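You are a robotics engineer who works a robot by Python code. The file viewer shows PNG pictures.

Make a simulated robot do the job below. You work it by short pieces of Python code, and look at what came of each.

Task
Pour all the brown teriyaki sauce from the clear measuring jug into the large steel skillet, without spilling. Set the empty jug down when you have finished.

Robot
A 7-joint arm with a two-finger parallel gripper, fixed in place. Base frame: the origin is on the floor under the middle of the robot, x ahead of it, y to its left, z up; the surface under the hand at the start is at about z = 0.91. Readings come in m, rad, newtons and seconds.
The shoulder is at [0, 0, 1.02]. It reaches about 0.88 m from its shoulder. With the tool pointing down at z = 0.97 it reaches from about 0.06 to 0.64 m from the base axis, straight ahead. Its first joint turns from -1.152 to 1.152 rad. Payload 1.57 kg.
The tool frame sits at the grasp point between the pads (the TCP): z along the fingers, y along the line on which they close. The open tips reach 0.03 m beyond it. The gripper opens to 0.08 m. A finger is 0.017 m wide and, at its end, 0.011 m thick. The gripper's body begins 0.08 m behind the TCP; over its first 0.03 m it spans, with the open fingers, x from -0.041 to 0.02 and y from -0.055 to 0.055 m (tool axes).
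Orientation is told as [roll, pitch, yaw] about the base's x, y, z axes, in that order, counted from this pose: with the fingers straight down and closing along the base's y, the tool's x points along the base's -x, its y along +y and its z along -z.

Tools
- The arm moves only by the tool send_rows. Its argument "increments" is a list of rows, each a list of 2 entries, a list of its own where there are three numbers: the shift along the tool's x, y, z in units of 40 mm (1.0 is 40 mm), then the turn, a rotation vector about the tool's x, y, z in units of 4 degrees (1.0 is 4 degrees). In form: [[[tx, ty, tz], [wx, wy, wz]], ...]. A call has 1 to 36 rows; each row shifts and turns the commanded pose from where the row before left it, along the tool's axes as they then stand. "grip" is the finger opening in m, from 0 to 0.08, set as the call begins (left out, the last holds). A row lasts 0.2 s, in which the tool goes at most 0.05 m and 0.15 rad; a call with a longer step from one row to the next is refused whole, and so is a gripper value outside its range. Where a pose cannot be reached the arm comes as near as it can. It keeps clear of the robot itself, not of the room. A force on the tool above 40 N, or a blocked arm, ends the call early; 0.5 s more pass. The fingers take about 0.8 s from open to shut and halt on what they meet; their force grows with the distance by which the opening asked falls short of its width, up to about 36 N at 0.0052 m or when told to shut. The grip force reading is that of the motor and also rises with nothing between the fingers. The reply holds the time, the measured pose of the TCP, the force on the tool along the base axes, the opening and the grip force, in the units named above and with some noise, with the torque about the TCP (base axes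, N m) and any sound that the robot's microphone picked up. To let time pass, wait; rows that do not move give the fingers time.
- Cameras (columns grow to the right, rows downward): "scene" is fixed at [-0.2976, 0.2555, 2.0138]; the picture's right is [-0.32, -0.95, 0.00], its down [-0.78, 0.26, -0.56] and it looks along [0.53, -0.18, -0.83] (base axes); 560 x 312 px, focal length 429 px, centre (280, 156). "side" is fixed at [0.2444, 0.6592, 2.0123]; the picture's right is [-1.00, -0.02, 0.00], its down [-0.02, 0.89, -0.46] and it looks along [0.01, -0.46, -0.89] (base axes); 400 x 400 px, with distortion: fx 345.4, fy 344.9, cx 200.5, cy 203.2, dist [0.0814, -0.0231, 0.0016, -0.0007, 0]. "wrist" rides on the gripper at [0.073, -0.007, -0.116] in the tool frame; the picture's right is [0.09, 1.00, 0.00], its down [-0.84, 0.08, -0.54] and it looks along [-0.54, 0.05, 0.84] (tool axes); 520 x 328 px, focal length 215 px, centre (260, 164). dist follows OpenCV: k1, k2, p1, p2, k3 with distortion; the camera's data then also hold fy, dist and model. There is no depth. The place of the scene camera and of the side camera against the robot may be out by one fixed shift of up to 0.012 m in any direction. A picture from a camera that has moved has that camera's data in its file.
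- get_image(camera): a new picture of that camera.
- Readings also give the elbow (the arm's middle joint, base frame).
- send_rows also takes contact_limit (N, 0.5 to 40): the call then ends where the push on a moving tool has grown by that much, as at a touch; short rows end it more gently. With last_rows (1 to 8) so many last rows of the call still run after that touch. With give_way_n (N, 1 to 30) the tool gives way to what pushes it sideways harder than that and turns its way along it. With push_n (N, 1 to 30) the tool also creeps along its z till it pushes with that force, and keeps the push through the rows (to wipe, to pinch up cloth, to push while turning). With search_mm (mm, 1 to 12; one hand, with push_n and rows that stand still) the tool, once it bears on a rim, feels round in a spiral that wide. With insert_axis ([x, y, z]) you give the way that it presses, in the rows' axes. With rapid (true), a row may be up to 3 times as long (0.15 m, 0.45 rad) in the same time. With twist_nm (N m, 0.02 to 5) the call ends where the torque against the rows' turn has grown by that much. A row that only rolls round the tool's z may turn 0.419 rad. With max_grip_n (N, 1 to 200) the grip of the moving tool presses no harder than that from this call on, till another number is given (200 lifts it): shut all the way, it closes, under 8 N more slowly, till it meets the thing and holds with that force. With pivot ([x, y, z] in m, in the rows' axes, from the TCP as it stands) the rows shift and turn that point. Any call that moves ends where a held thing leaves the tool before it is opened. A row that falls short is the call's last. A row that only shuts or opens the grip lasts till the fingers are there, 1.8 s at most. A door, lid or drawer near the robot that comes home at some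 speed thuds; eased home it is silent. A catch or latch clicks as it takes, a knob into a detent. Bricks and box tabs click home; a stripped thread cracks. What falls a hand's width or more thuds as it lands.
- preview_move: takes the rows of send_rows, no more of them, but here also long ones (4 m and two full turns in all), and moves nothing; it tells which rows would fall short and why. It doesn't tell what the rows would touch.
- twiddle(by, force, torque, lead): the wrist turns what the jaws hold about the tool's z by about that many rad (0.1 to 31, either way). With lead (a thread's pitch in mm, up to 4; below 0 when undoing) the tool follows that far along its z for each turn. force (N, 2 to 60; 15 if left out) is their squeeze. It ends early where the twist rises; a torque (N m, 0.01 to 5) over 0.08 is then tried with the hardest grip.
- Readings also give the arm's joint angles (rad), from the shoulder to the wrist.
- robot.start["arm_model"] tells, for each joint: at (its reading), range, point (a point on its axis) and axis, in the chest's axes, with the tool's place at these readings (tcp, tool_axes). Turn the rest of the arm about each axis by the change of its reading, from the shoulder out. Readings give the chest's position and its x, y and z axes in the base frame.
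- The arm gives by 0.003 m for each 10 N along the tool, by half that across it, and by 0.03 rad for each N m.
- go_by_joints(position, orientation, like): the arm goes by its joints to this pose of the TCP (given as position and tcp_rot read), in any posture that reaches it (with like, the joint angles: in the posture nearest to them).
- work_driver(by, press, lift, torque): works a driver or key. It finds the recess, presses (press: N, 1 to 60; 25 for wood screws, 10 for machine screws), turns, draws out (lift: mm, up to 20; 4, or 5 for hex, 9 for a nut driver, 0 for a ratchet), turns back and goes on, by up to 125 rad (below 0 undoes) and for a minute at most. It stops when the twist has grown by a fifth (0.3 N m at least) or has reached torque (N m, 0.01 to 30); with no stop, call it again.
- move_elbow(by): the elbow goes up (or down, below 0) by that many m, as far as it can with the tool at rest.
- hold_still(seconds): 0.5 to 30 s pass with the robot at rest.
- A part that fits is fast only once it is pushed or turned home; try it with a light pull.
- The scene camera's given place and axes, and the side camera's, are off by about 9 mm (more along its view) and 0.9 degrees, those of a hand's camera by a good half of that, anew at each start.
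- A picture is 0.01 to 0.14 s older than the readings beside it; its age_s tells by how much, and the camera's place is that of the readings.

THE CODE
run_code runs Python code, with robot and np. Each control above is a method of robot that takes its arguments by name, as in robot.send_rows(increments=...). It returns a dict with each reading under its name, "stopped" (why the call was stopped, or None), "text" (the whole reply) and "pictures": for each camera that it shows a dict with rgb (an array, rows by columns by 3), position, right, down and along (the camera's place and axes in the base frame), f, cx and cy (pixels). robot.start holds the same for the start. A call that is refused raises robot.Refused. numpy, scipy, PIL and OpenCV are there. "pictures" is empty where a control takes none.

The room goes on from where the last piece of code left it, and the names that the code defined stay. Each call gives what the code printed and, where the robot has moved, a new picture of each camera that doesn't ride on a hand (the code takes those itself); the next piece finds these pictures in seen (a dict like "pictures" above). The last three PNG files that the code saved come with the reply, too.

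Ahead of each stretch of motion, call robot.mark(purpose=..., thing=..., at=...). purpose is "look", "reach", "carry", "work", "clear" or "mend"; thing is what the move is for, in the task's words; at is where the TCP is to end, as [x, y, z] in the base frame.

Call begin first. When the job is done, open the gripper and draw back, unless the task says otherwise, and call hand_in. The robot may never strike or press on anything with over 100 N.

Request:
begin()

```text
The code runs in /workdir/runs/start0.
clock: 0.0
position: [0.1971, 0.2478, 1.2778]
tcp_rot: [0.001, 0.0, -0.002]
wrist_force: [0.0, 0.1, 1.1]
torque: [-0.03, 0.04, -0.01]
gripper_width: 0.0801
finger_force: 0.1
joint angles: [-0.899, 0.096, -0.094, 1.281, 0.0, 1.857, 0.901]
elbow: [0.028, 0.0338, 1.3877]
chest position: [0.0005, -0.0005, 1.0199]
chest axes: [[1.0, -0.0002, 0.0], [0.0002, 1.0, 0.0], [0.0, 0.0, 1.0]]
at 0 s; pictures: scene, side
```

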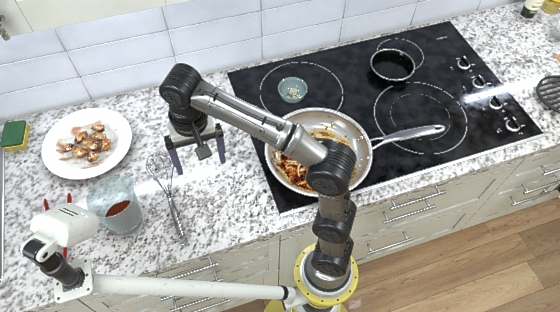

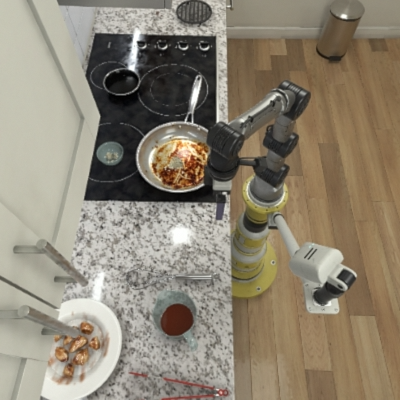

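```python
from PIL import Image
import cv2
print(robot.start.keys())
print(robot.start["arm_model"])
P={}
for c in ["scene","side","wrist"]:
    r=robot.get_image(camera=c)
    P[c]=r["pictures"][c]
    print(c,{k:v for k,v in P[c].items() if k!="rgb"})
def crop(p,box,s,name):
    im=Image.fromarray(p["rgb"] if isinstance(p,dict) else p).crop(box)
    im=im.resize((im.width*s,im.height*s),Image.BICUBIC); im.save(name)
crop(P["scene"],(60,150,180,260),8,"a.png")
crop(P["side"],(120,260,240,380),8,"b.png")
crop(P["wrist"],(0,0,520,328),2,"c.png")
```

```text
dict_keys(['stopped', 'text', 'clock', 'position', 'tcp_rot', 'wrist_force', 'torque', 'gripper_width', 'finger_force', 'joint angles', 'elbow', 'chest position', 'chest axes', 'pictures', 'arm_model'])
{'at': [-0.89937, 0.09634, -0.0939, 1.2816, 0.00052, 1.85686, 0.90024], 'range': [[-1.11701, 1.11701], [-1.46608, 2.05949], [-0.45379, 1.65806], [0.03491, 2.56563], [-2.86234, 2.86234], [-2.00713, 2.00713], [-3.00197, 3.00197]], 'point': [[0.0, 0.0, -0.118], [0.0, 0.0, 0.0], [0.0111, 0.0139, 0.1839], [0.0292, 0.0367, 0.3687], [0.0796, 0.1001, 0.4225], [0.1974, 0.2484, 0.4783], [0.1974, 0.2485, 0.4123]], 'axis': [[0.0, 0.0, -1.0], [-0.7829, 0.6221, 0.0], [-0.7829, 0.6221, 0.0], [-0.7829, 0.6221, 0.0], [0.5967, 0.7509, 0.2829], [-0.783, 0.622, 0.0006], [0.0, 0.001, -1.0]], 'slides': [False, False, False, False, False, False, False], 'tcp': [0.1974, 0.2486, 0.2573], 'tool_axes': [[-1.0, 0.0007, 0.0], [0.0007, 1.0, 0.001], [0.0, 0.001, -1.0]]}
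scene {'position': array([-0.2976,  0.2555,  2.0138]), 'right': array([-0.3193, -0.9476,  0.    ]), 'down': array([-0.783 ,  0.2638, -0.5634]), 'along': array([ 0.5339, -0.1799, -0.8262]), 'f': 428.6, 'cx': 280.0, 'cy': 156.0, 'age_s': 0.044}
side {'position': array([0.2444, 0.6592, 2.0123]), 'right': array([-0.9998, -0.022 ,  0.    ]), 'down': array([-0.0195,  0.886 , -0.4634]), 'along': array([ 0.0102, -0.4633, -0.8862]), 'f': 345.4, 'cx': 200.5, 'cy': 203.2, 'fy': 344.9, 'dist': array([ 0.0814, -0.0231,  0.0016, -0.0007,  0.    ]), 'model': 'radial', 'age_s': 0.033}
wrist {'position': array([0.125 , 0.2425, 1.3928]), 'right': array([-9.060e-02,  9.959e-01, -4.000e-04]), 'down': array([0.8364, 0.0763, 0.5428]), 'along': array([ 0.5407,  0.0488, -0.8398]), 'f': 215.4, 'cx': 260.0, 'cy': 164.0, 'age_s': 0.034}
at 0 s; pictures: a.png, b.png, c.png
```

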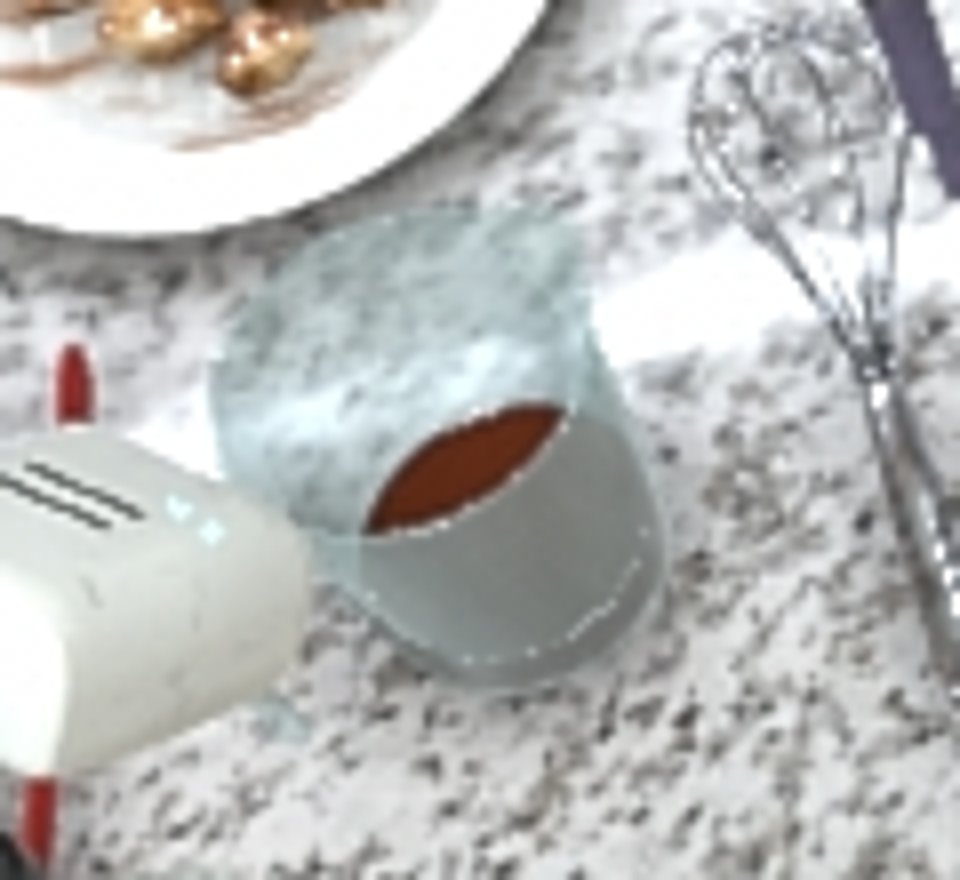

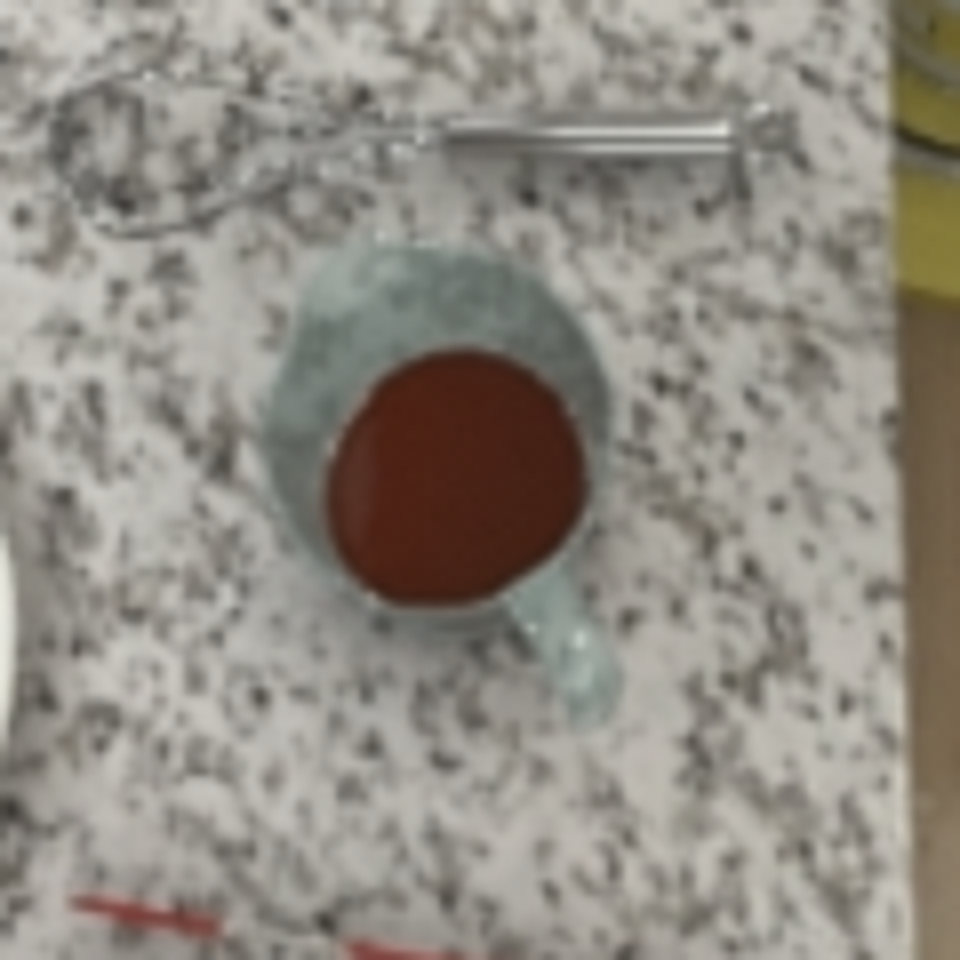

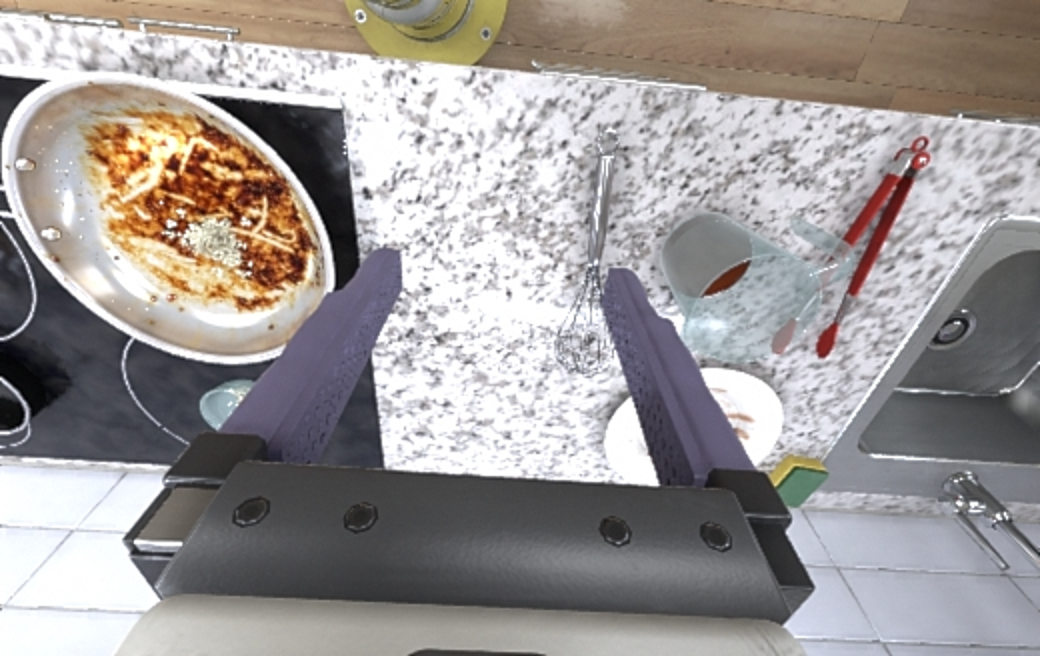

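```python
def grab(c,n=8):
    ims=[];ps=[]
    for i in range(n):
        p=robot.get_image(camera=c)["pictures"][c]; ims.append(p["rgb"].astype(float)); ps.append(p)
    p=dict(ps[-1]); p["rgb"]=np.clip(np.mean(ims,0),0,255).astype(np.uint8)
    for k in ["position","right","down","along"]: p[k]=np.mean([q[k] for q in ps],0)
    return p
def K(p): return np.array([[p["f"],0,p["cx"]],[0,p.get("fy",p["f"]),p["cy"]],[0,0,1.]])
def Rc(p): return np.array([p["right"],p["down"],p["along"]],float)
def ray(p,u,v):
    d=np.array(p.get("dist",np.zeros(5)),float)
    x,y=cv2.undistortPoints(np.array([[[u,v]]],float),K(p),d)[0,0]
    r=Rc(p).T@np.array([x,y,1]); return r/np.linalg.norm(r)
def atz(p,u,v,z):
    r=ray(p,u,v); return p["position"]+r*(z-p["position"][2])/r[2]
def proj(p,X):
    X=np.atleast_2d(X).astype(float); Y=(X-p["position"])@Rc(p).T
    d=np.array(p.get("dist",np.zeros(5)),float)
    return cv2.projectPoints(Y,np.zeros(3),np.zeros(3),K(p),d)[0][:,0]
def tri(obs):
    A=np.zeros((3,3));b=np.zeros(3)
    for p,u,v in obs:
        r=ray(p,u,v);M=np.eye(3)-np.outer(r,r);A+=M;b+=M@p["position"]
    X=np.linalg.solve(A,b)
    return X,[np.round(proj(p,X)[0]-[u,v],1) for p,u,v in obs]
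np.set_printoptions(precision=4,suppress=True)
P={c:grab(c) for c in ["scene","side","wrist"]}
crop(P["scene"],(0,0,560,312),3,"a.png")
crop(P["side"],(0,0,400,400),3,"b.png")
crop(P["wrist"],(320,85,450,195),9,"c.png")
print(tri([(P["scene"],65,225),(P["side"],320,262)]))
print(tri([(P["scene"],72,288),(P["side"],322,303)]))
```

```text
(array([0.0505, 0.4674, 1.4477]), [array([-2.2,  2.2]), array([-1.7, -2. ])])
(array([0.0127, 0.5084, 1.3183]), [array([-1.,  1.]), array([-0.8, -0.9])])
at 0 s; pictures: a.png, b.png, c.png
```

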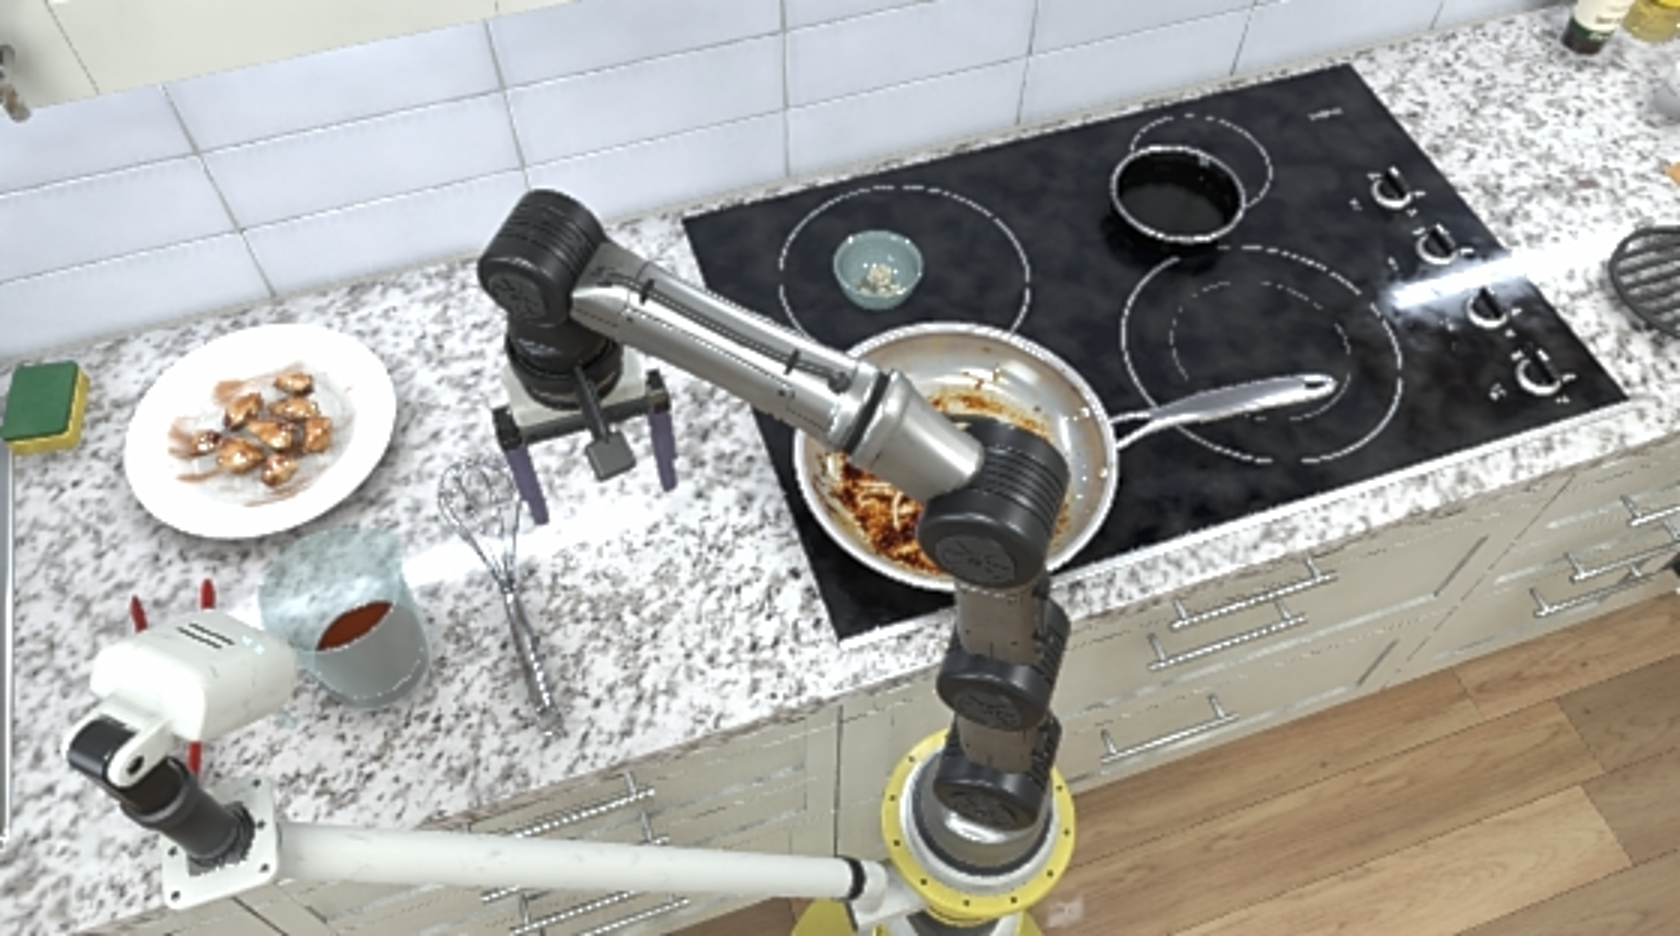

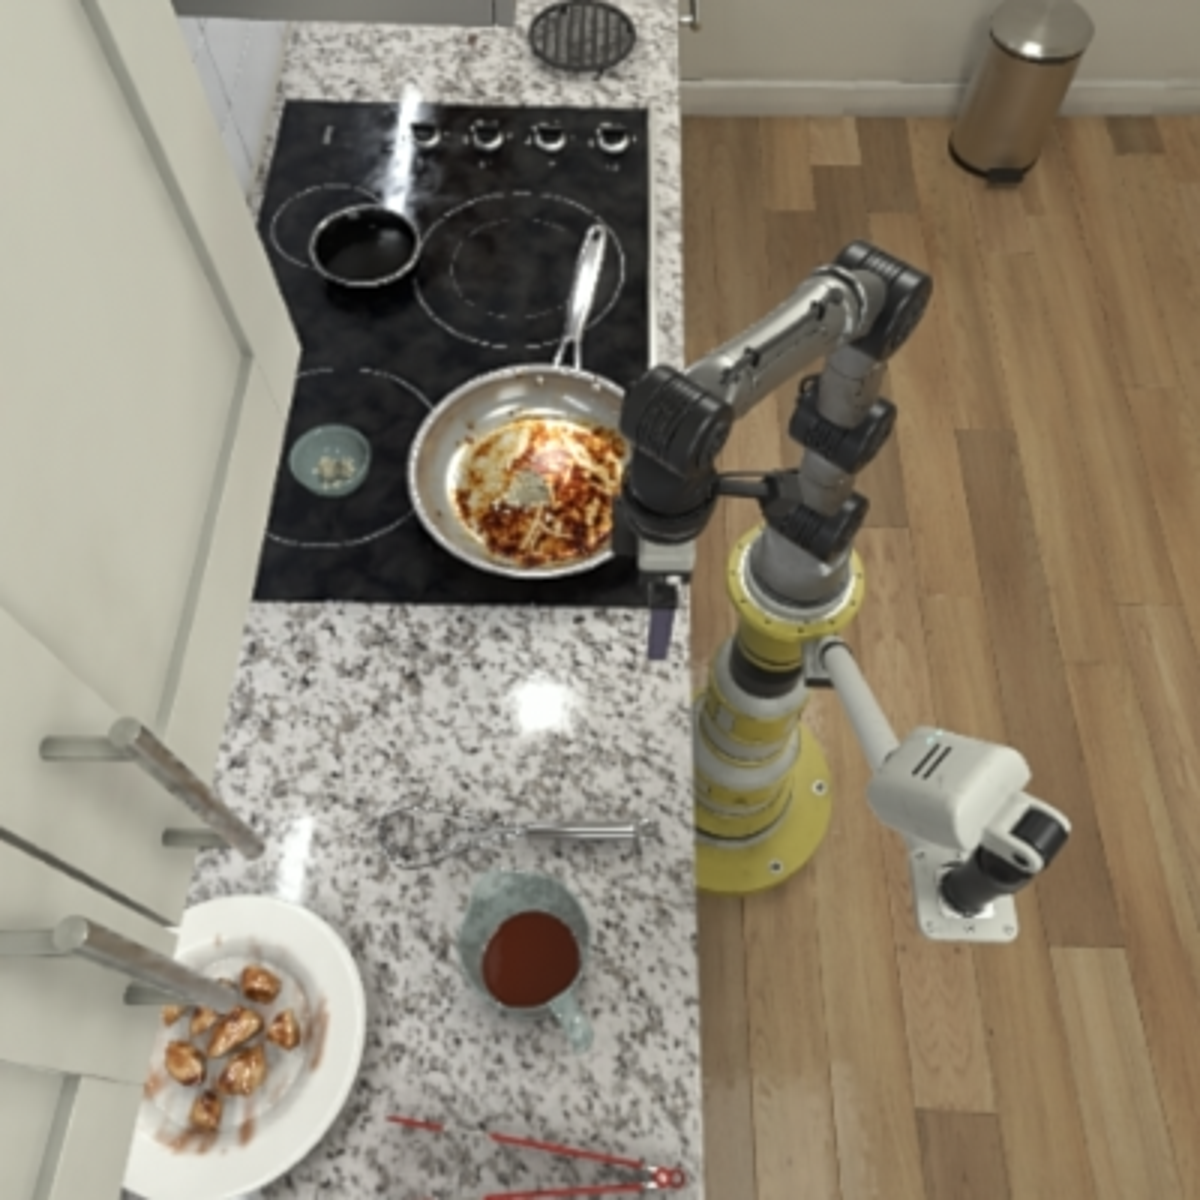

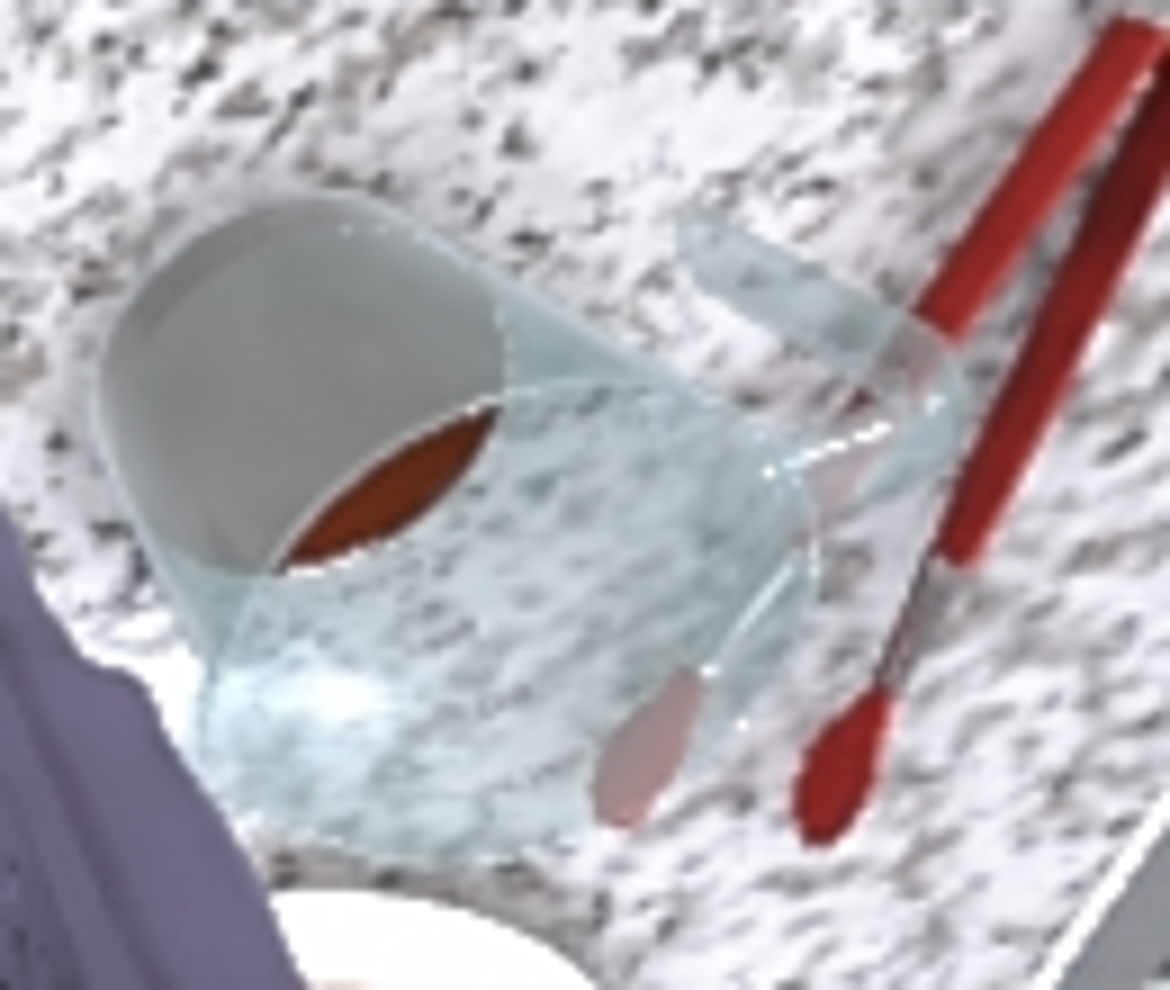

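```python
def ortho(p,z,x0=0.1,x1=0.8,y0=-0.4,y1=0.9,res=0.001):
    xs=np.arange(x1,x0,-res); ys=np.arange(y1,y0,-res)
    X,Y=np.meshgrid(xs,ys,indexing="ij")
    uv=proj(p,np.stack([X.ravel(),Y.ravel(),np.full(X.size,z)],1)).reshape(*X.shape,2).astype(np.float32)-0.5
    return cv2.remap(p["rgb"],uv[...,0],uv[...,1],cv2.INTER_CUBIC)
O={c:ortho(P[c],0.91) for c in P}
for c,n in zip(O,"abc"): Image.fromarray(O[c]).save(n+".png")
```

```text
at 0 s; pictures: a.png, b.png, c.png
```

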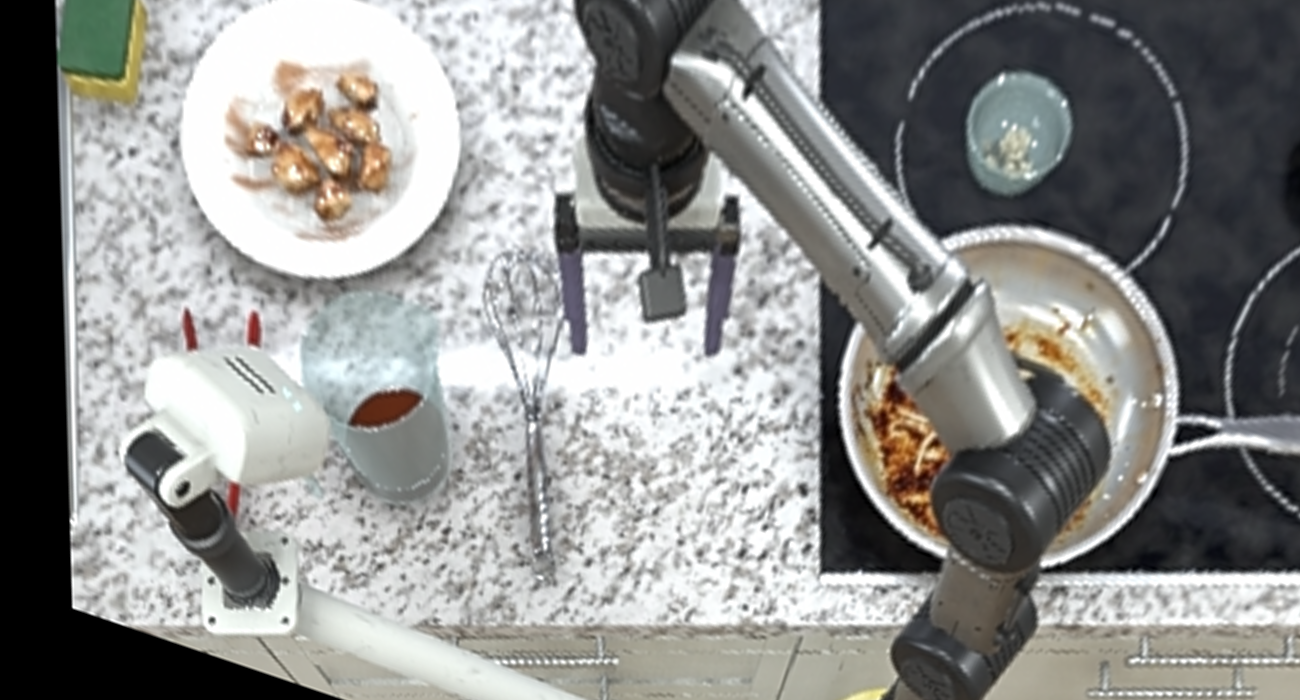

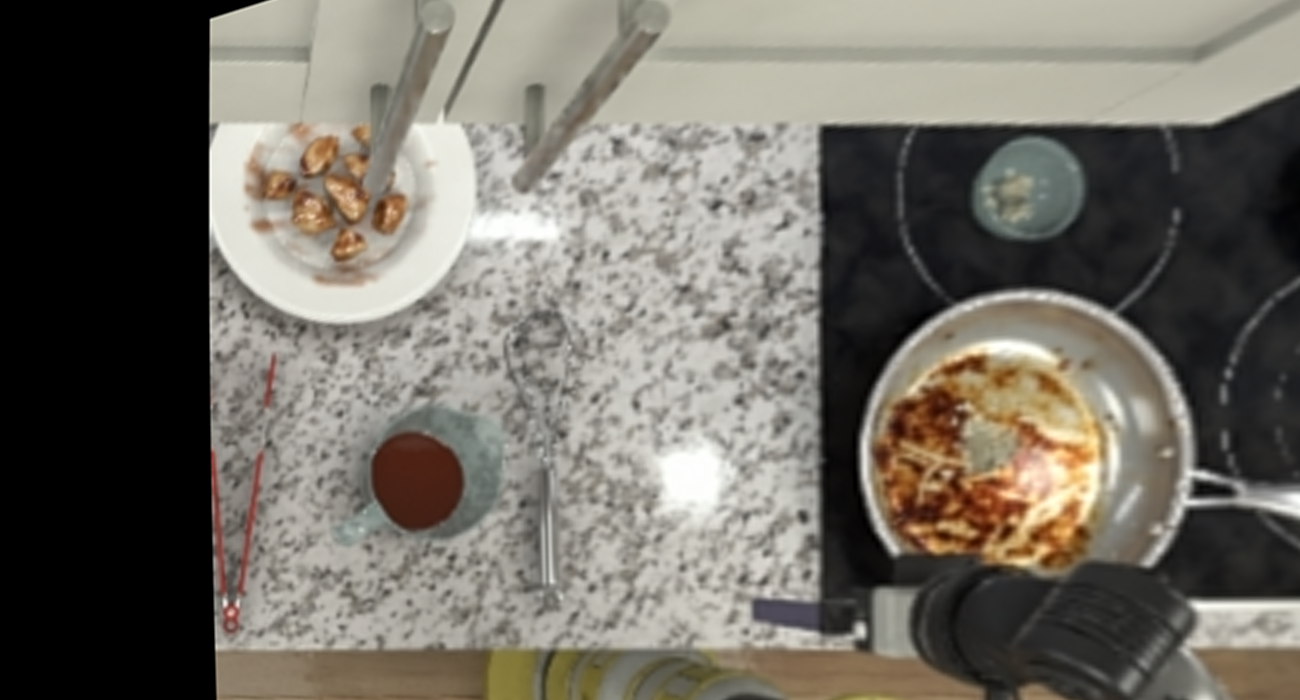

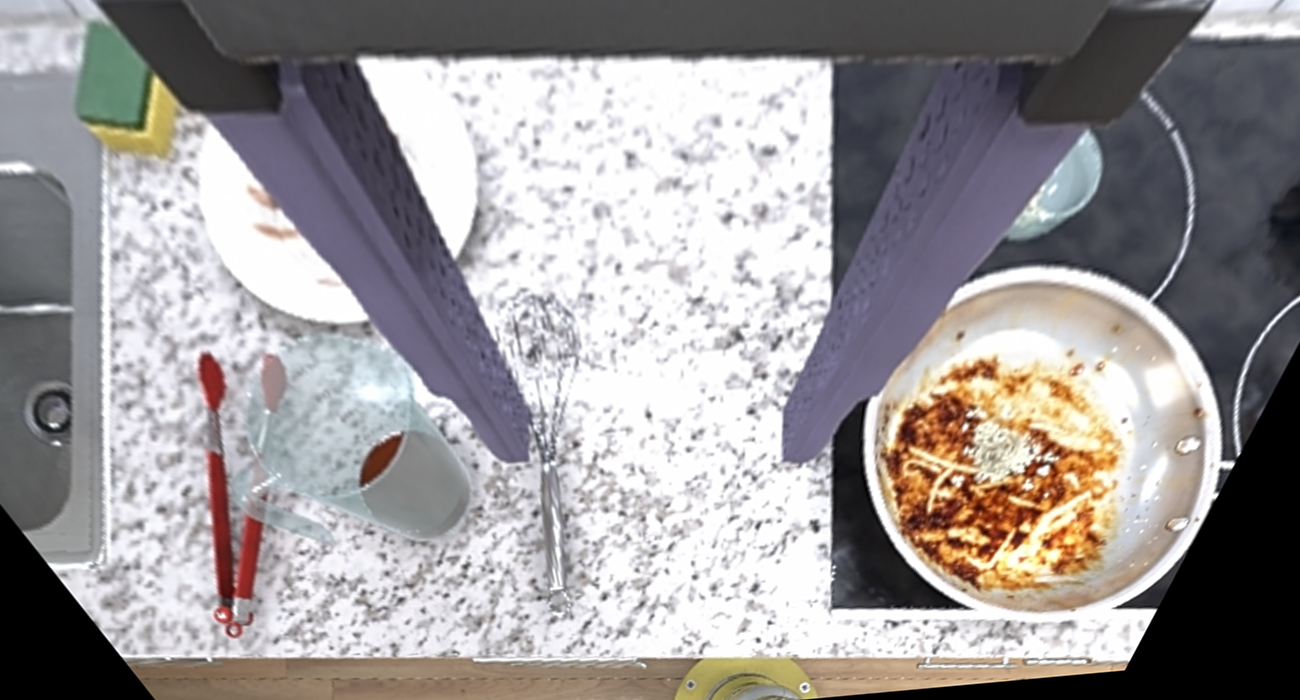

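```python
from scipy.spatial.transform import Rotation as Rot
from scipy.optimize import least_squares
def gray(a):
    g=cv2.cvtColor(a,cv2.COLOR_RGB2GRAY).astype(np.float32)
    return cv2.GaussianBlur(g,(0,0),1.5)-cv2.GaussianBlur(g,(0,0),12)
def o2w(i,j,z=0.91): return np.array([0.8-i*0.001,0.9-j*0.001,z])
def match(pa,pb,Oa,Ob,h=28,S=60,step=35,thr=0.6,jr=(130,800)):
    A=gray(Oa);B=gray(Ob);out=[]
    for i in range(h+S,630,step):
        for j in range(jr[0],jr[1],step):
            T=A[i-h:i+h+1,j-h:j+h+1]; W=B[i-h-S:i+h+S+1,j-h-S:j+h+S+1]
            if T.std()<3: continue
            c=cv2.matchTemplate(W,T,cv2.TM_CCOEFF_NORMED)
            a,b=np.unravel_index(c.argmax(),c.shape)
            if c[a,b]<thr or a in(0,c.shape[0]-1) or b in (0,c.shape[1]-1): continue
            c2=c.copy(); c2[max(0,a-7):a+8,max(0,b-7):b+8]=0
            if c2.max()>c[a,b]*0.7: continue
            da=0.5*(c[a-1,b]-c[a+1,b])/(c[a-1,b]-2*c[a,b]+c[a+1,b]); db=0.5*(c[a,b-1]-c[a,b+1])/(c[a,b-1]-2*c[a,b]+c[a,b+1])
            i2=i-S+a+da;j2=j-S+b+db
            out.append((proj(pa,o2w(i,j))[0],proj(pb,o2w(i2,j2))[0],(i,j,round(i2-i,1),round(j2-j,1),round(float(c[a,b]),2))))
    return out
M={}
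for a,b in [("side","wrist"),("scene","wrist"),("side","scene")]:
    M[a,b]=match(P[a],P[b],O[a],O[b]); print(a,b,len(M[a,b])); print([tuple(float(x) for x in m[2]) for m in M[a,b]][::6])
crop(P["scene"],(150,100,240,190),10,"a.png")
crop(P["side"],(190,150,300,240),10,"b.png")
```

```text
side wrist 122
[(123.0, 620.0, 14.0, 13.2, 0.76), (158.0, 655.0, 13.2, 12.6, 0.9), (193.0, 655.0, 12.6, 12.7, 0.9), (228.0, 620.0, 12.2, 12.8, 0.92), (263.0, 515.0, 11.7, 13.8, 0.62), (263.0, 725.0, 12.0, 12.2, 0.93), (298.0, 725.0, 11.5, 12.1, 0.93), (333.0, 655.0, 10.9, 12.6, 0.9), (368.0, 690.0, 10.4, 12.5, 0.79), (403.0, 620.0, 10.4, 12.5, 0.78), (438.0, 550.0, 10.2, 13.8, 0.67), (473.0, 305.0, 9.2, 15.2, 0.75), (508.0, 515.0, 9.1, 12.8, 0.72), (508.0, 760.0, 9.2, 12.0, 0.88), (543.0, 410.0, 8.2, 14.2, 0.73), (543.0, 655.0, 8.8, 12.3, 0.91), (578.0, 305.0, 7.9, 15.2, 0.98), (578.0, 515.0, 8.3, 12.8, 0.87), (613.0, 270.0, 7.3, 15.5, 0.96), (613.0, 480.0, 8.1, 13.3, 0.97), (613.0, 690.0, 8.2, 12.1, 0.88)]
scene wrist 115
[(88.0, 445.0, 54.7, 20.8, 0.88), (123.0, 515.0, 51.8, 20.9, 0.9), (193.0, 480.0, 48.5, 19.2, 0.81), (263.0, 130.0, 46.4, 32.5, 0.96), (298.0, 515.0, 43.5, 19.2, 0.62), (403.0, 130.0, 41.7, 31.2, 0.63), (403.0, 725.0, 39.3, 13.4, 0.91), (438.0, 690.0, 38.1, 14.1, 0.93), (473.0, 585.0, 37.0, 16.5, 0.96), (473.0, 795.0, 36.7, 11.8, 0.95), (508.0, 410.0, 35.4, 20.5, 0.91), (508.0, 620.0, 35.8, 15.5, 0.94), (543.0, 130.0, 34.5, 28.4, 0.93), (543.0, 480.0, 34.6, 18.5, 0.96), (543.0, 690.0, 34.5, 13.9, 0.94), (578.0, 375.0, 33.5, 20.8, 0.95), (578.0, 585.0, 33.5, 16.0, 0.97), (578.0, 795.0, 34.7, 11.4, 0.72), (613.0, 585.0, 33.4, 15.9, 0.88), (613.0, 795.0, 32.8, 12.3, 0.85)]
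side scene 89
[(123.0, 340.0, -46.6, -15.5, 0.79), (228.0, 515.0, -35.7, -6.6, 0.82), (333.0, 515.0, -32.2, -6.3, 0.74), (368.0, 375.0, -32.1, -8.6, 0.71), (368.0, 795.0, -31.2, -0.2, 0.98), (438.0, 655.0, -29.3, -2.7, 0.81), (473.0, 550.0, -28.8, -4.4, 0.76), (508.0, 515.0, -27.8, -5.0, 0.76), (508.0, 760.0, -27.1, -0.8, 0.95), (543.0, 410.0, -26.3, -6.7, 0.7), (543.0, 655.0, -26.8, -2.3, 0.94), (578.0, 375.0, -26.0, -6.9, 0.98), (578.0, 620.0, -25.8, -2.8, 0.97), (613.0, 375.0, -25.7, -6.6, 0.87), (613.0, 585.0, -24.9, -3.1, 0.94)]
at 0 s; pictures: a.png, b.png
```

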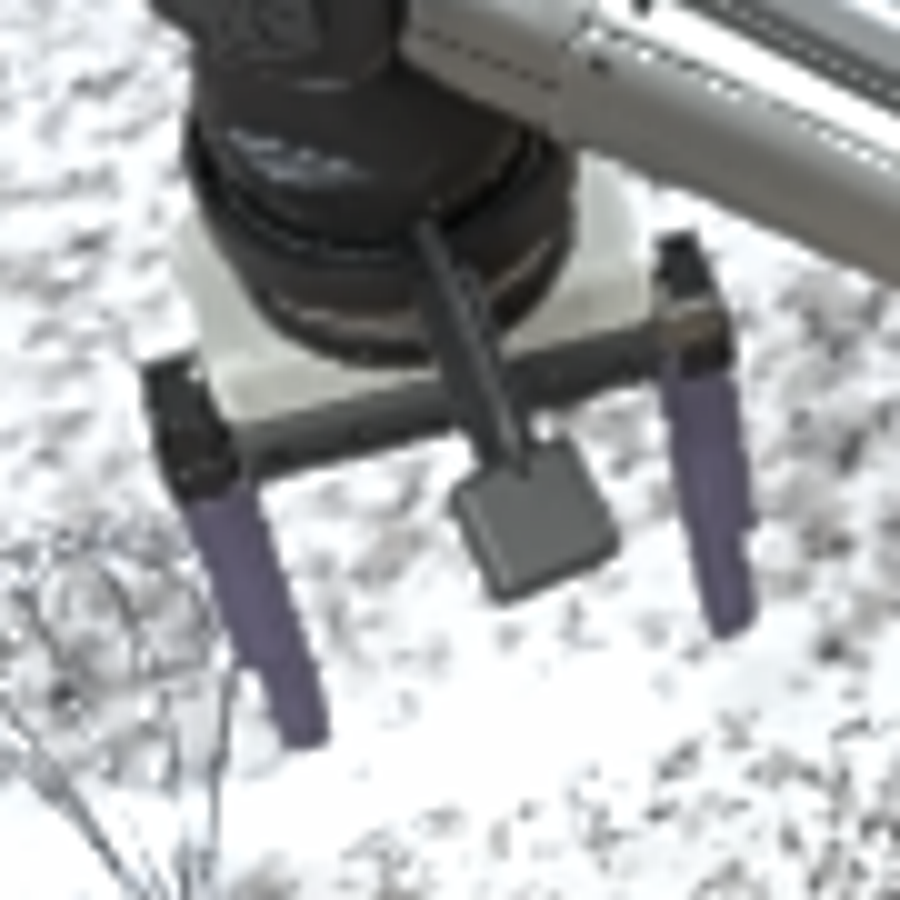

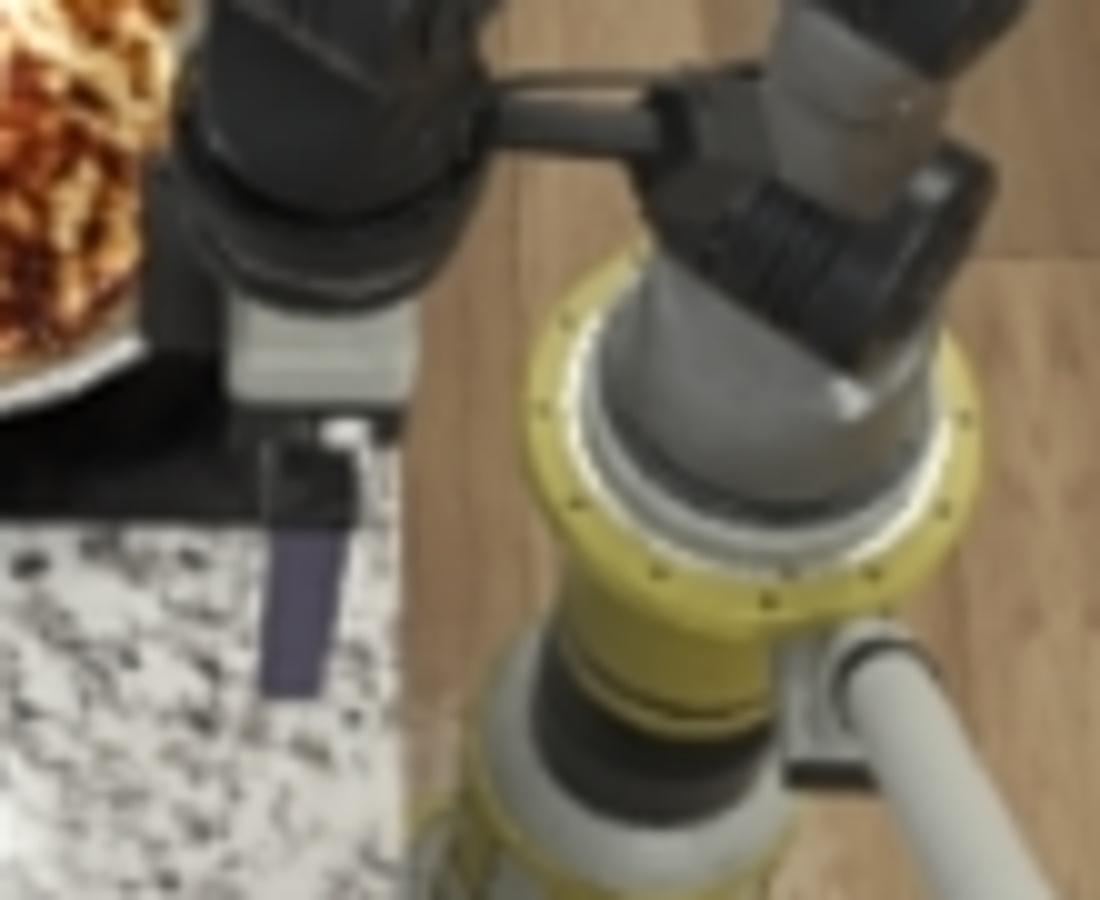

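```python
crop(P["scene"],(285,235,370,312),12,"a.png")
crop(P["wrist"],(160,110,350,180),7,"b.png")
crop(P["wrist"],(160,0,280,50),10,"c.png")
rs=[robot.get_image(camera="side") for i in range(3)]
print(rs[0].keys()); print(rs[0]["text"])
tcp=np.array([0.1974,0.2484,1.2775])
for c in P:
    print(c,proj(P[c],[tcp+[-0.0085,0.0455,-0.03],tcp+[-0.0085,-0.0455,-0.03],tcp+[0,0.051,-0.03],tcp+[-0.0085,0.04,-0.03],tcp+[-0.0085,-0.04,-0.03]]))
```

```text
dict_keys(['stopped', 'text', 'taken', 'pictures'])
taken
scene [[187.2474 185.4782]
 [229.8899 173.5407]
 [183.7984 182.8528]
 [189.8694 184.7442]
 [227.3566 174.2499]]
side [[226.4358 216.1832]
 [225.9789 184.2593]
 [222.9811 218.1447]
 [226.4059 214.1627]
 [226.0044 186.1025]]
wrist [[321.551  134.8872]
 [197.0842 124.3798]
 [325.9095 145.643 ]
 [314.226  134.2688]
 [204.8096 125.032 ]]
at 0 s; pictures: a.png, b.png, c.png
```

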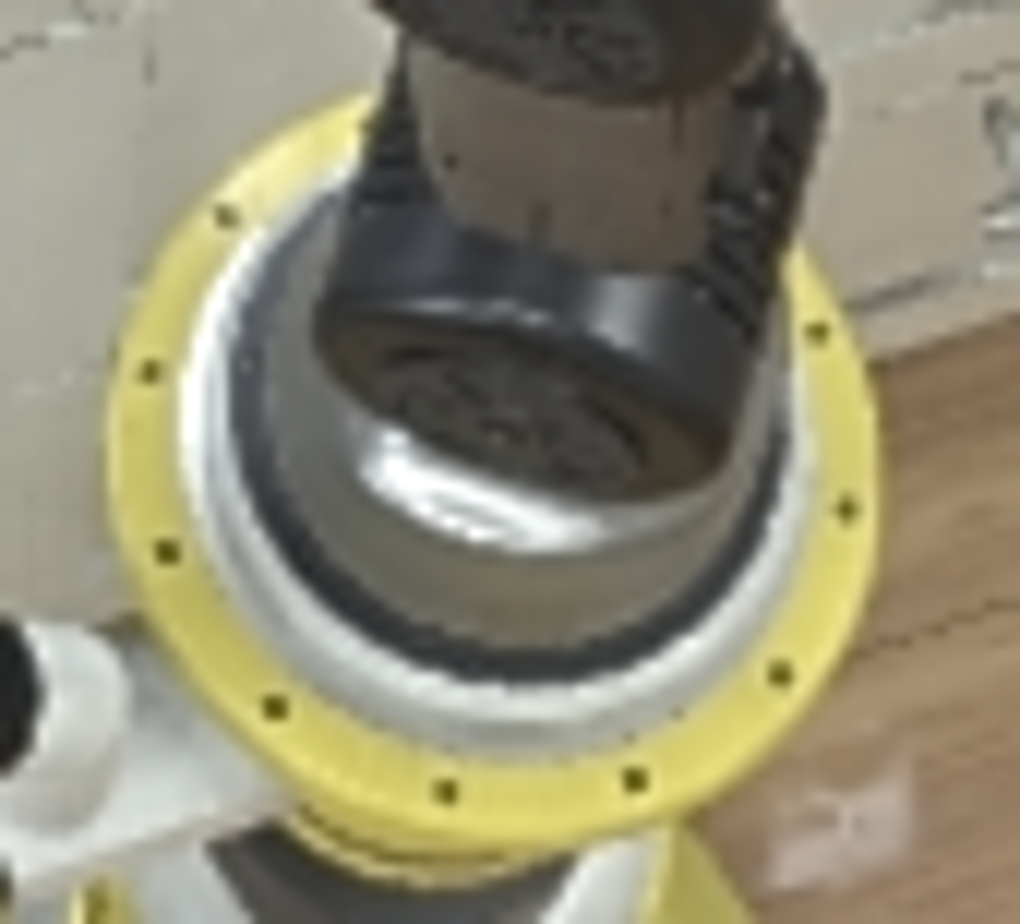

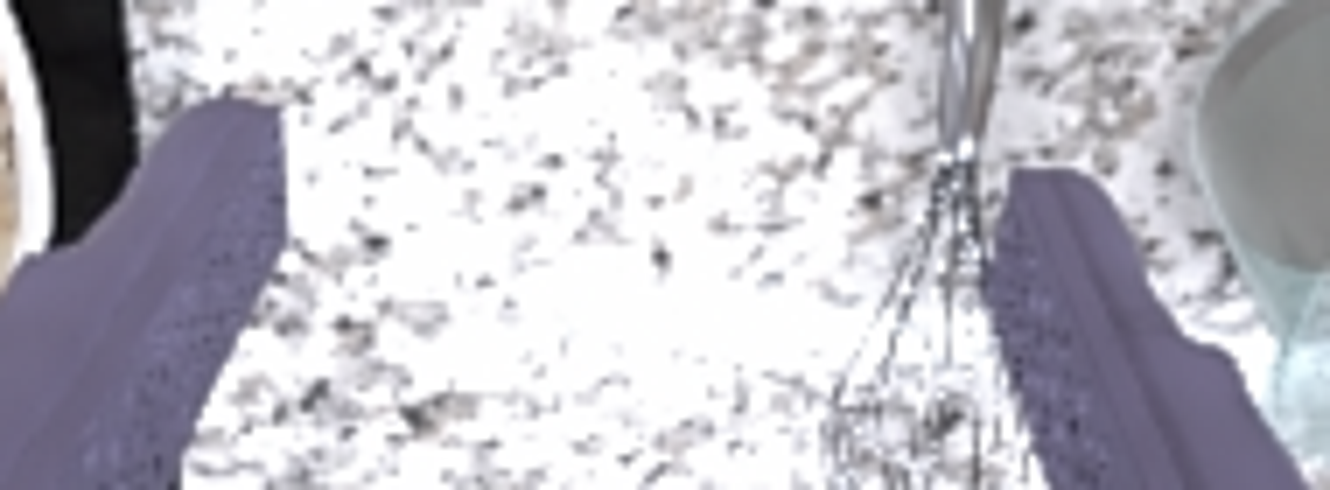

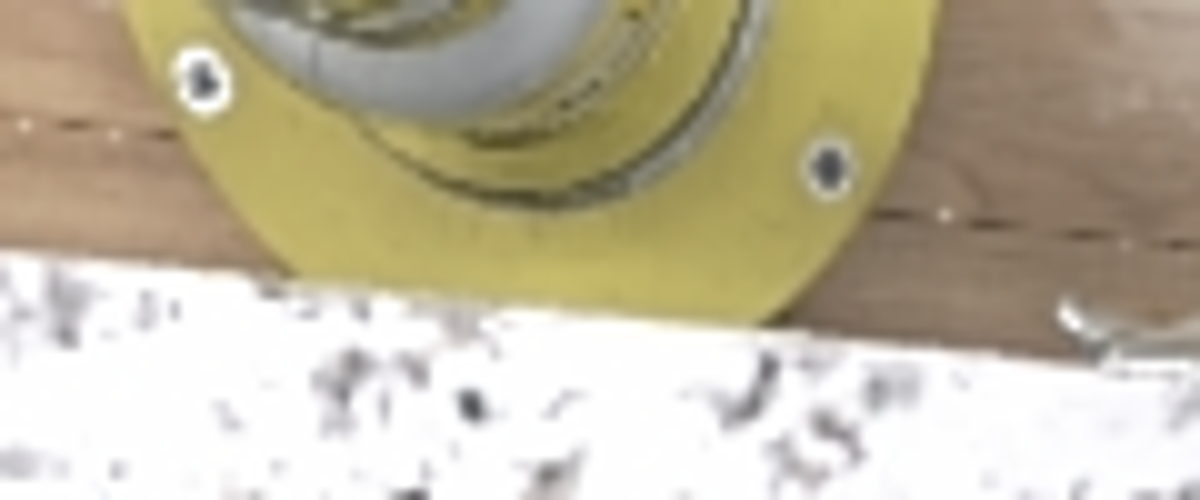

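```python
names=["scene","side","wrist"]
def adj(p,x):
    q=dict(p); R=Rot.from_rotvec(x[3:6]).as_matrix()
    q["position"]=p["position"]+x[:3]
    for k in ["right","down","along"]: q[k]=R@p[k]
    return q
def rays(p,uv):
    d=np.array(p.get("dist",np.zeros(5)),float)
    xy=cv2.undistortPoints(np.array(uv,float).reshape(-1,1,2),K(p),d)[:,0]
    r=np.c_[xy,np.ones(len(xy))]@Rc(p); return r/np.linalg.norm(r,axis=1,keepdims=True)
def atzs(p,uv,z):
    r=rays(p,uv); return p["position"]+r*((z-p["position"][2])/r[:,2])[:,None]
bs=np.array([(225,215),(150,372),(167,552),(275,707),(446,791),(635,779),(781,674),(847,508),(817,332)])/12+[285,235]
bd=np.array([(567,320),(544,408),(576,503),(658,573),(768,599),(874,575),(945,509),(965,414)])/10+[190,150]
MM={k:(np.array([m[0] for m in v]),np.array([m[1] for m in v])) for k,v in M.items()}
def res(x,verbose=False):
    Q={n:adj(P[n],x[6*i:6*i+6]) for i,n in enumerate(names)}
    zc,zf,rf,ph,tip=x[18:23]; out=[]
    for (a,b),(ua,ub) in MM.items():
        e=proj(Q[b],atzs(Q[a],ua,zc))-ub; out.append(e.ravel()/0.4)
        if verbose: print(a,b,np.median(np.abs(e),0))
    for n,uv,a0 in [("scene",bs,30),("side",bd,-30)]:
        an=np.radians(a0+30*np.arange(len(uv)))+ph
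        e=proj(Q[n],np.c_[rf*np.cos(an),rf*np.sin(an),np.full(len(an),zf)])-uv; out.append(e.ravel()/0.4)
        if verbose: print(n,e.mean(0),e.std(0))
    e=np.r_[proj(Q["scene"],[tcp+[-0.008,0.045,-tip],tcp+[-0.008,-0.045,-tip]])-[(180.5,174.8),(223.3,163.6)],
      proj(Q["side"],[tcp+[0,0.05,-tip]])-[(219,220)],
      proj(Q["wrist"],[tcp+[-0.008,0.04,-tip],tcp+[-0.008,-0.04,-tip]])-[(304.6,134),(200,125.4)]]
    if verbose: print(e)
    out.append((e/np.array([.5,.5,.5,1.5,1.5])[:,None]).ravel())
    out.append(x[:18]/np.array(([0.01]*3+[0.012]*3)*2+[0.004]*3+[0.007]*3))
    out.append([(zc-0.91)/0.006,(tip-0.03)/0.002,ph/0.01])
    return np.concatenate(out)
x0=np.r_[np.zeros(18),0.91,0.88,0.08,0,0.03]
s=least_squares(res,x0,loss="soft_l1",x_scale=0.01); print(s.x[:18].reshape(3,6),s.x[18:]); res(s.x,True)
CX=s.x.copy()
Q={n:adj(P[n],CX[6*i:6*i+6]) for i,n in enumerate(names)}
print(np.sqrt(np.diag(np.linalg.inv(s.jac.T@s.jac))))
```

```text
[[-0.0105  0.0043  0.0087 -0.0095  0.0229 -0.0074]
 [-0.005   0.0028  0.0087 -0.0051  0.0029 -0.0046]
 [-0.0042  0.0044  0.0068  0.0008 -0.0013 -0.0026]] [ 0.9072  0.8762  0.0797 -0.0026  0.0313]
side wrist [0.043  0.0469]
scene wrist [0.0717 0.0695]
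side scene [0.0516 0.055 ]
scene [ 0.0381 -0.0003] [0.0424 0.0584]
side [0.0573 0.0385] [0.0444 0.1365]
[[ 0.8792 -0.0332]
 [-0.248  -0.3248]
 [ 0.0832  0.0946]
 [ 0.5591  0.4313]
 [ 1.6272  0.5979]]
[0.0023 0.0026 0.0032 0.0017 0.0016 0.0031 0.0023 0.0024 0.0041 0.0024
 0.0021 0.0028 0.0008 0.0007 0.0027 0.0011 0.0012 0.003  0.003  0.0033
 0.0004 0.0047 0.0024]
at 0 s; pictures: none, as the robot has not moved
```

```python
ZC=0.907
def S(x,y): return (60+x/8,150+y/8)
def D(x,y): return (120+x/8,260+y/8)
def W(x,y): return (320+x/9,85+y/9)
def fitcircle(obs,x0,fixz=None):
    def r(x):
        o=[]
        for n,uv in obs.items():
            X=atzs(Q[n],uv,x[2] if fixz is None else fixz); o.append(np.hypot(X[:,0]-x[0],X[:,1]-x[1])-x[3])
        return np.concatenate(o)
    s=least_squares(r,x0); return s.x,np.abs(s.fun).max()
rim={"scene":[S(210,390),S(240,320),S(300,255),S(400,210),S(230,470),S(365,535),S(450,520),S(520,475),S(568,410)],
"side":[D(262,430),D(280,520),D(330,580),D(420,609),D(500,592),D(578,530),D(612,420),D(585,330),D(520,268)],
"wrist":[W(275,572),W(350,480),W(420,430),W(500,398),W(600,380),W(700,392),W(812,520),W(815,590),W(745,725),W(620,830),W(470,865)]}
print("rim",fitcircle(rim,[0.33,0.5,1.04,0.06]))
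liq={"scene":[S(365,530),S(400,465),S(460,422),S(540,403),S(600,415)],
"side":[D(327,500),D(350,420),D(400,365),D(465,348),D(540,378),D(586,470),D(350,575)],
"wrist":[W(275,573),W(360,555),W(440,500),W(497,410),W(503,340),W(190,562)]}
print("liq",fitcircle(liq,[0.33,0.5,0.95,0.04]))
base={"scene":[S(500,690),S(580,672),S(640,622),S(667,550),S(420,668)],
"wrist":[W(97,380),W(130,290),W(200,222),W(300,188),W(370,198)]}
print("base",fitcircle(base,[0.33,0.5,0.91,0.04],0.912))
print("spout",tri([(Q["scene"],*S(565,212)),(Q["side"],*D(335,248)),(Q["wrist"],*W(200,790))]))
print("handle low",tri([(Q["scene"],*S(300,735)),(Q["side"],*D(590,715)),(Q["wrist"],*W(685,225))]))
print("handle knee",tri([(Q["side"],*D(590,670)),(Q["wrist"],*W(945,410))]))
print("handle root",tri([(Q["side"],*D(535,585)),(Q["wrist"],*W(800,495))]))
pan={"scene":np.array([(795,455),(830,540),(900,583),(1085,545),(1118,460),(1090,380),(1020,335),(940,322),(860,345)])/3,
"side":np.array([(408,475),(430,415),(480,375),(540,364),(600,378),(430,535),(480,568),(540,579),(595,565)])/3,
"wrist":np.array([(3,160),(30,95),(100,73),(200,95),(280,160),(334,265),(240,364),(140,340),(50,265)])/2}
print("pan",fitcircle(pan,[0.35,-0.1,0.97,0.16]))
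```

```text
rim (array([0.309 , 0.4852, 1.0527, 0.0584]), np.float64(0.00217875777748764))
liq (array([0.309 , 0.4853, 0.9341, 0.0488]), np.float64(0.001658944232104262))
base (array([0.3069, 0.485 , 0.9095, 0.0489]), np.float64(0.001264230800524603))
spout (array([0.3478, 0.4279, 1.0564]), [array([-0.3, -0. ]), array([-0.1, -0.3]), array([-0. , -0.4])])
handle low (array([0.2557, 0.5623, 0.932 ]), [array([-0.3,  0.3]), array([ 0.5, -0. ]), array([-0.7,  0.9])])
handle knee (array([0.2556, 0.559 , 1.0392]), [array([0.1, 0. ]), array([-0.1,  0.1])])
handle root (array([0.2742, 0.5344, 1.0446]), [array([0.1, 0.1]), array([-0.1,  0.2])])
pan (array([ 0.3305, -0.1025,  0.9592,  0.1621]), np.float64(0.005324148579046201))
at 0 s; pictures: none, as the robot has not moved
```

```python
from PIL import ImageDraw
JC=np.array([0.309,0.485]); HA=np.radians(125)
hdir=np.array([np.cos(HA),np.sin(HA),0]); tdir=np.array([-np.sin(HA),np.cos(HA),0])
def circ(c,r,z,n=60):
    a=np.linspace(0,2*np.pi,n); return np.c_[c[0]+r*np.cos(a),c[1]+r*np.sin(a),np.full(n,z)]
def J(r,t,z): return np.r_[JC,0]+r*hdir+t*tdir+[0,0,z]
def overlay(p,box,s,curves,name,gain=1):
    im=Image.fromarray(p["rgb"]).crop(box); im=im.resize((im.width*s,im.height*s),Image.BICUBIC); d=ImageDraw.Draw(im)
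    for c,col in curves:
        uv=(proj(p,c)-box[:2])*s; d.line([tuple(x) for x in uv],fill=col,width=1)
    im.save(name)
def jugcurves():
    cs=[(circ(JC,0.059,1.053),"red"),(circ(JC,0.05,ZC),"blue"),(np.array([J(-0.069,0,1.055),J(0.1,0,1.05)]),"yellow")]
    for t in(-0.01,0.01):
        cs.append((np.array([J(0.058,t,1.05),J(0.098,t,1.05),J(0.098,t,0.935),J(0.086,t,0.935),J(0.086,t,1.038),J(0.058,t,1.038)]),"magenta" if t>0 else "green"))
    return cs
overlay(Q["scene"],(70,165,160,250),11,jugcurves(),"a.png")
overlay(Q["side"],(140,280,215,360),12,jugcurves(),"b.png")
overlay(Q["wrist"],(320,85,450,195),9,jugcurves(),"c.png")
```

```text
at 0 s; pictures: a.png, b.png, c.png
```

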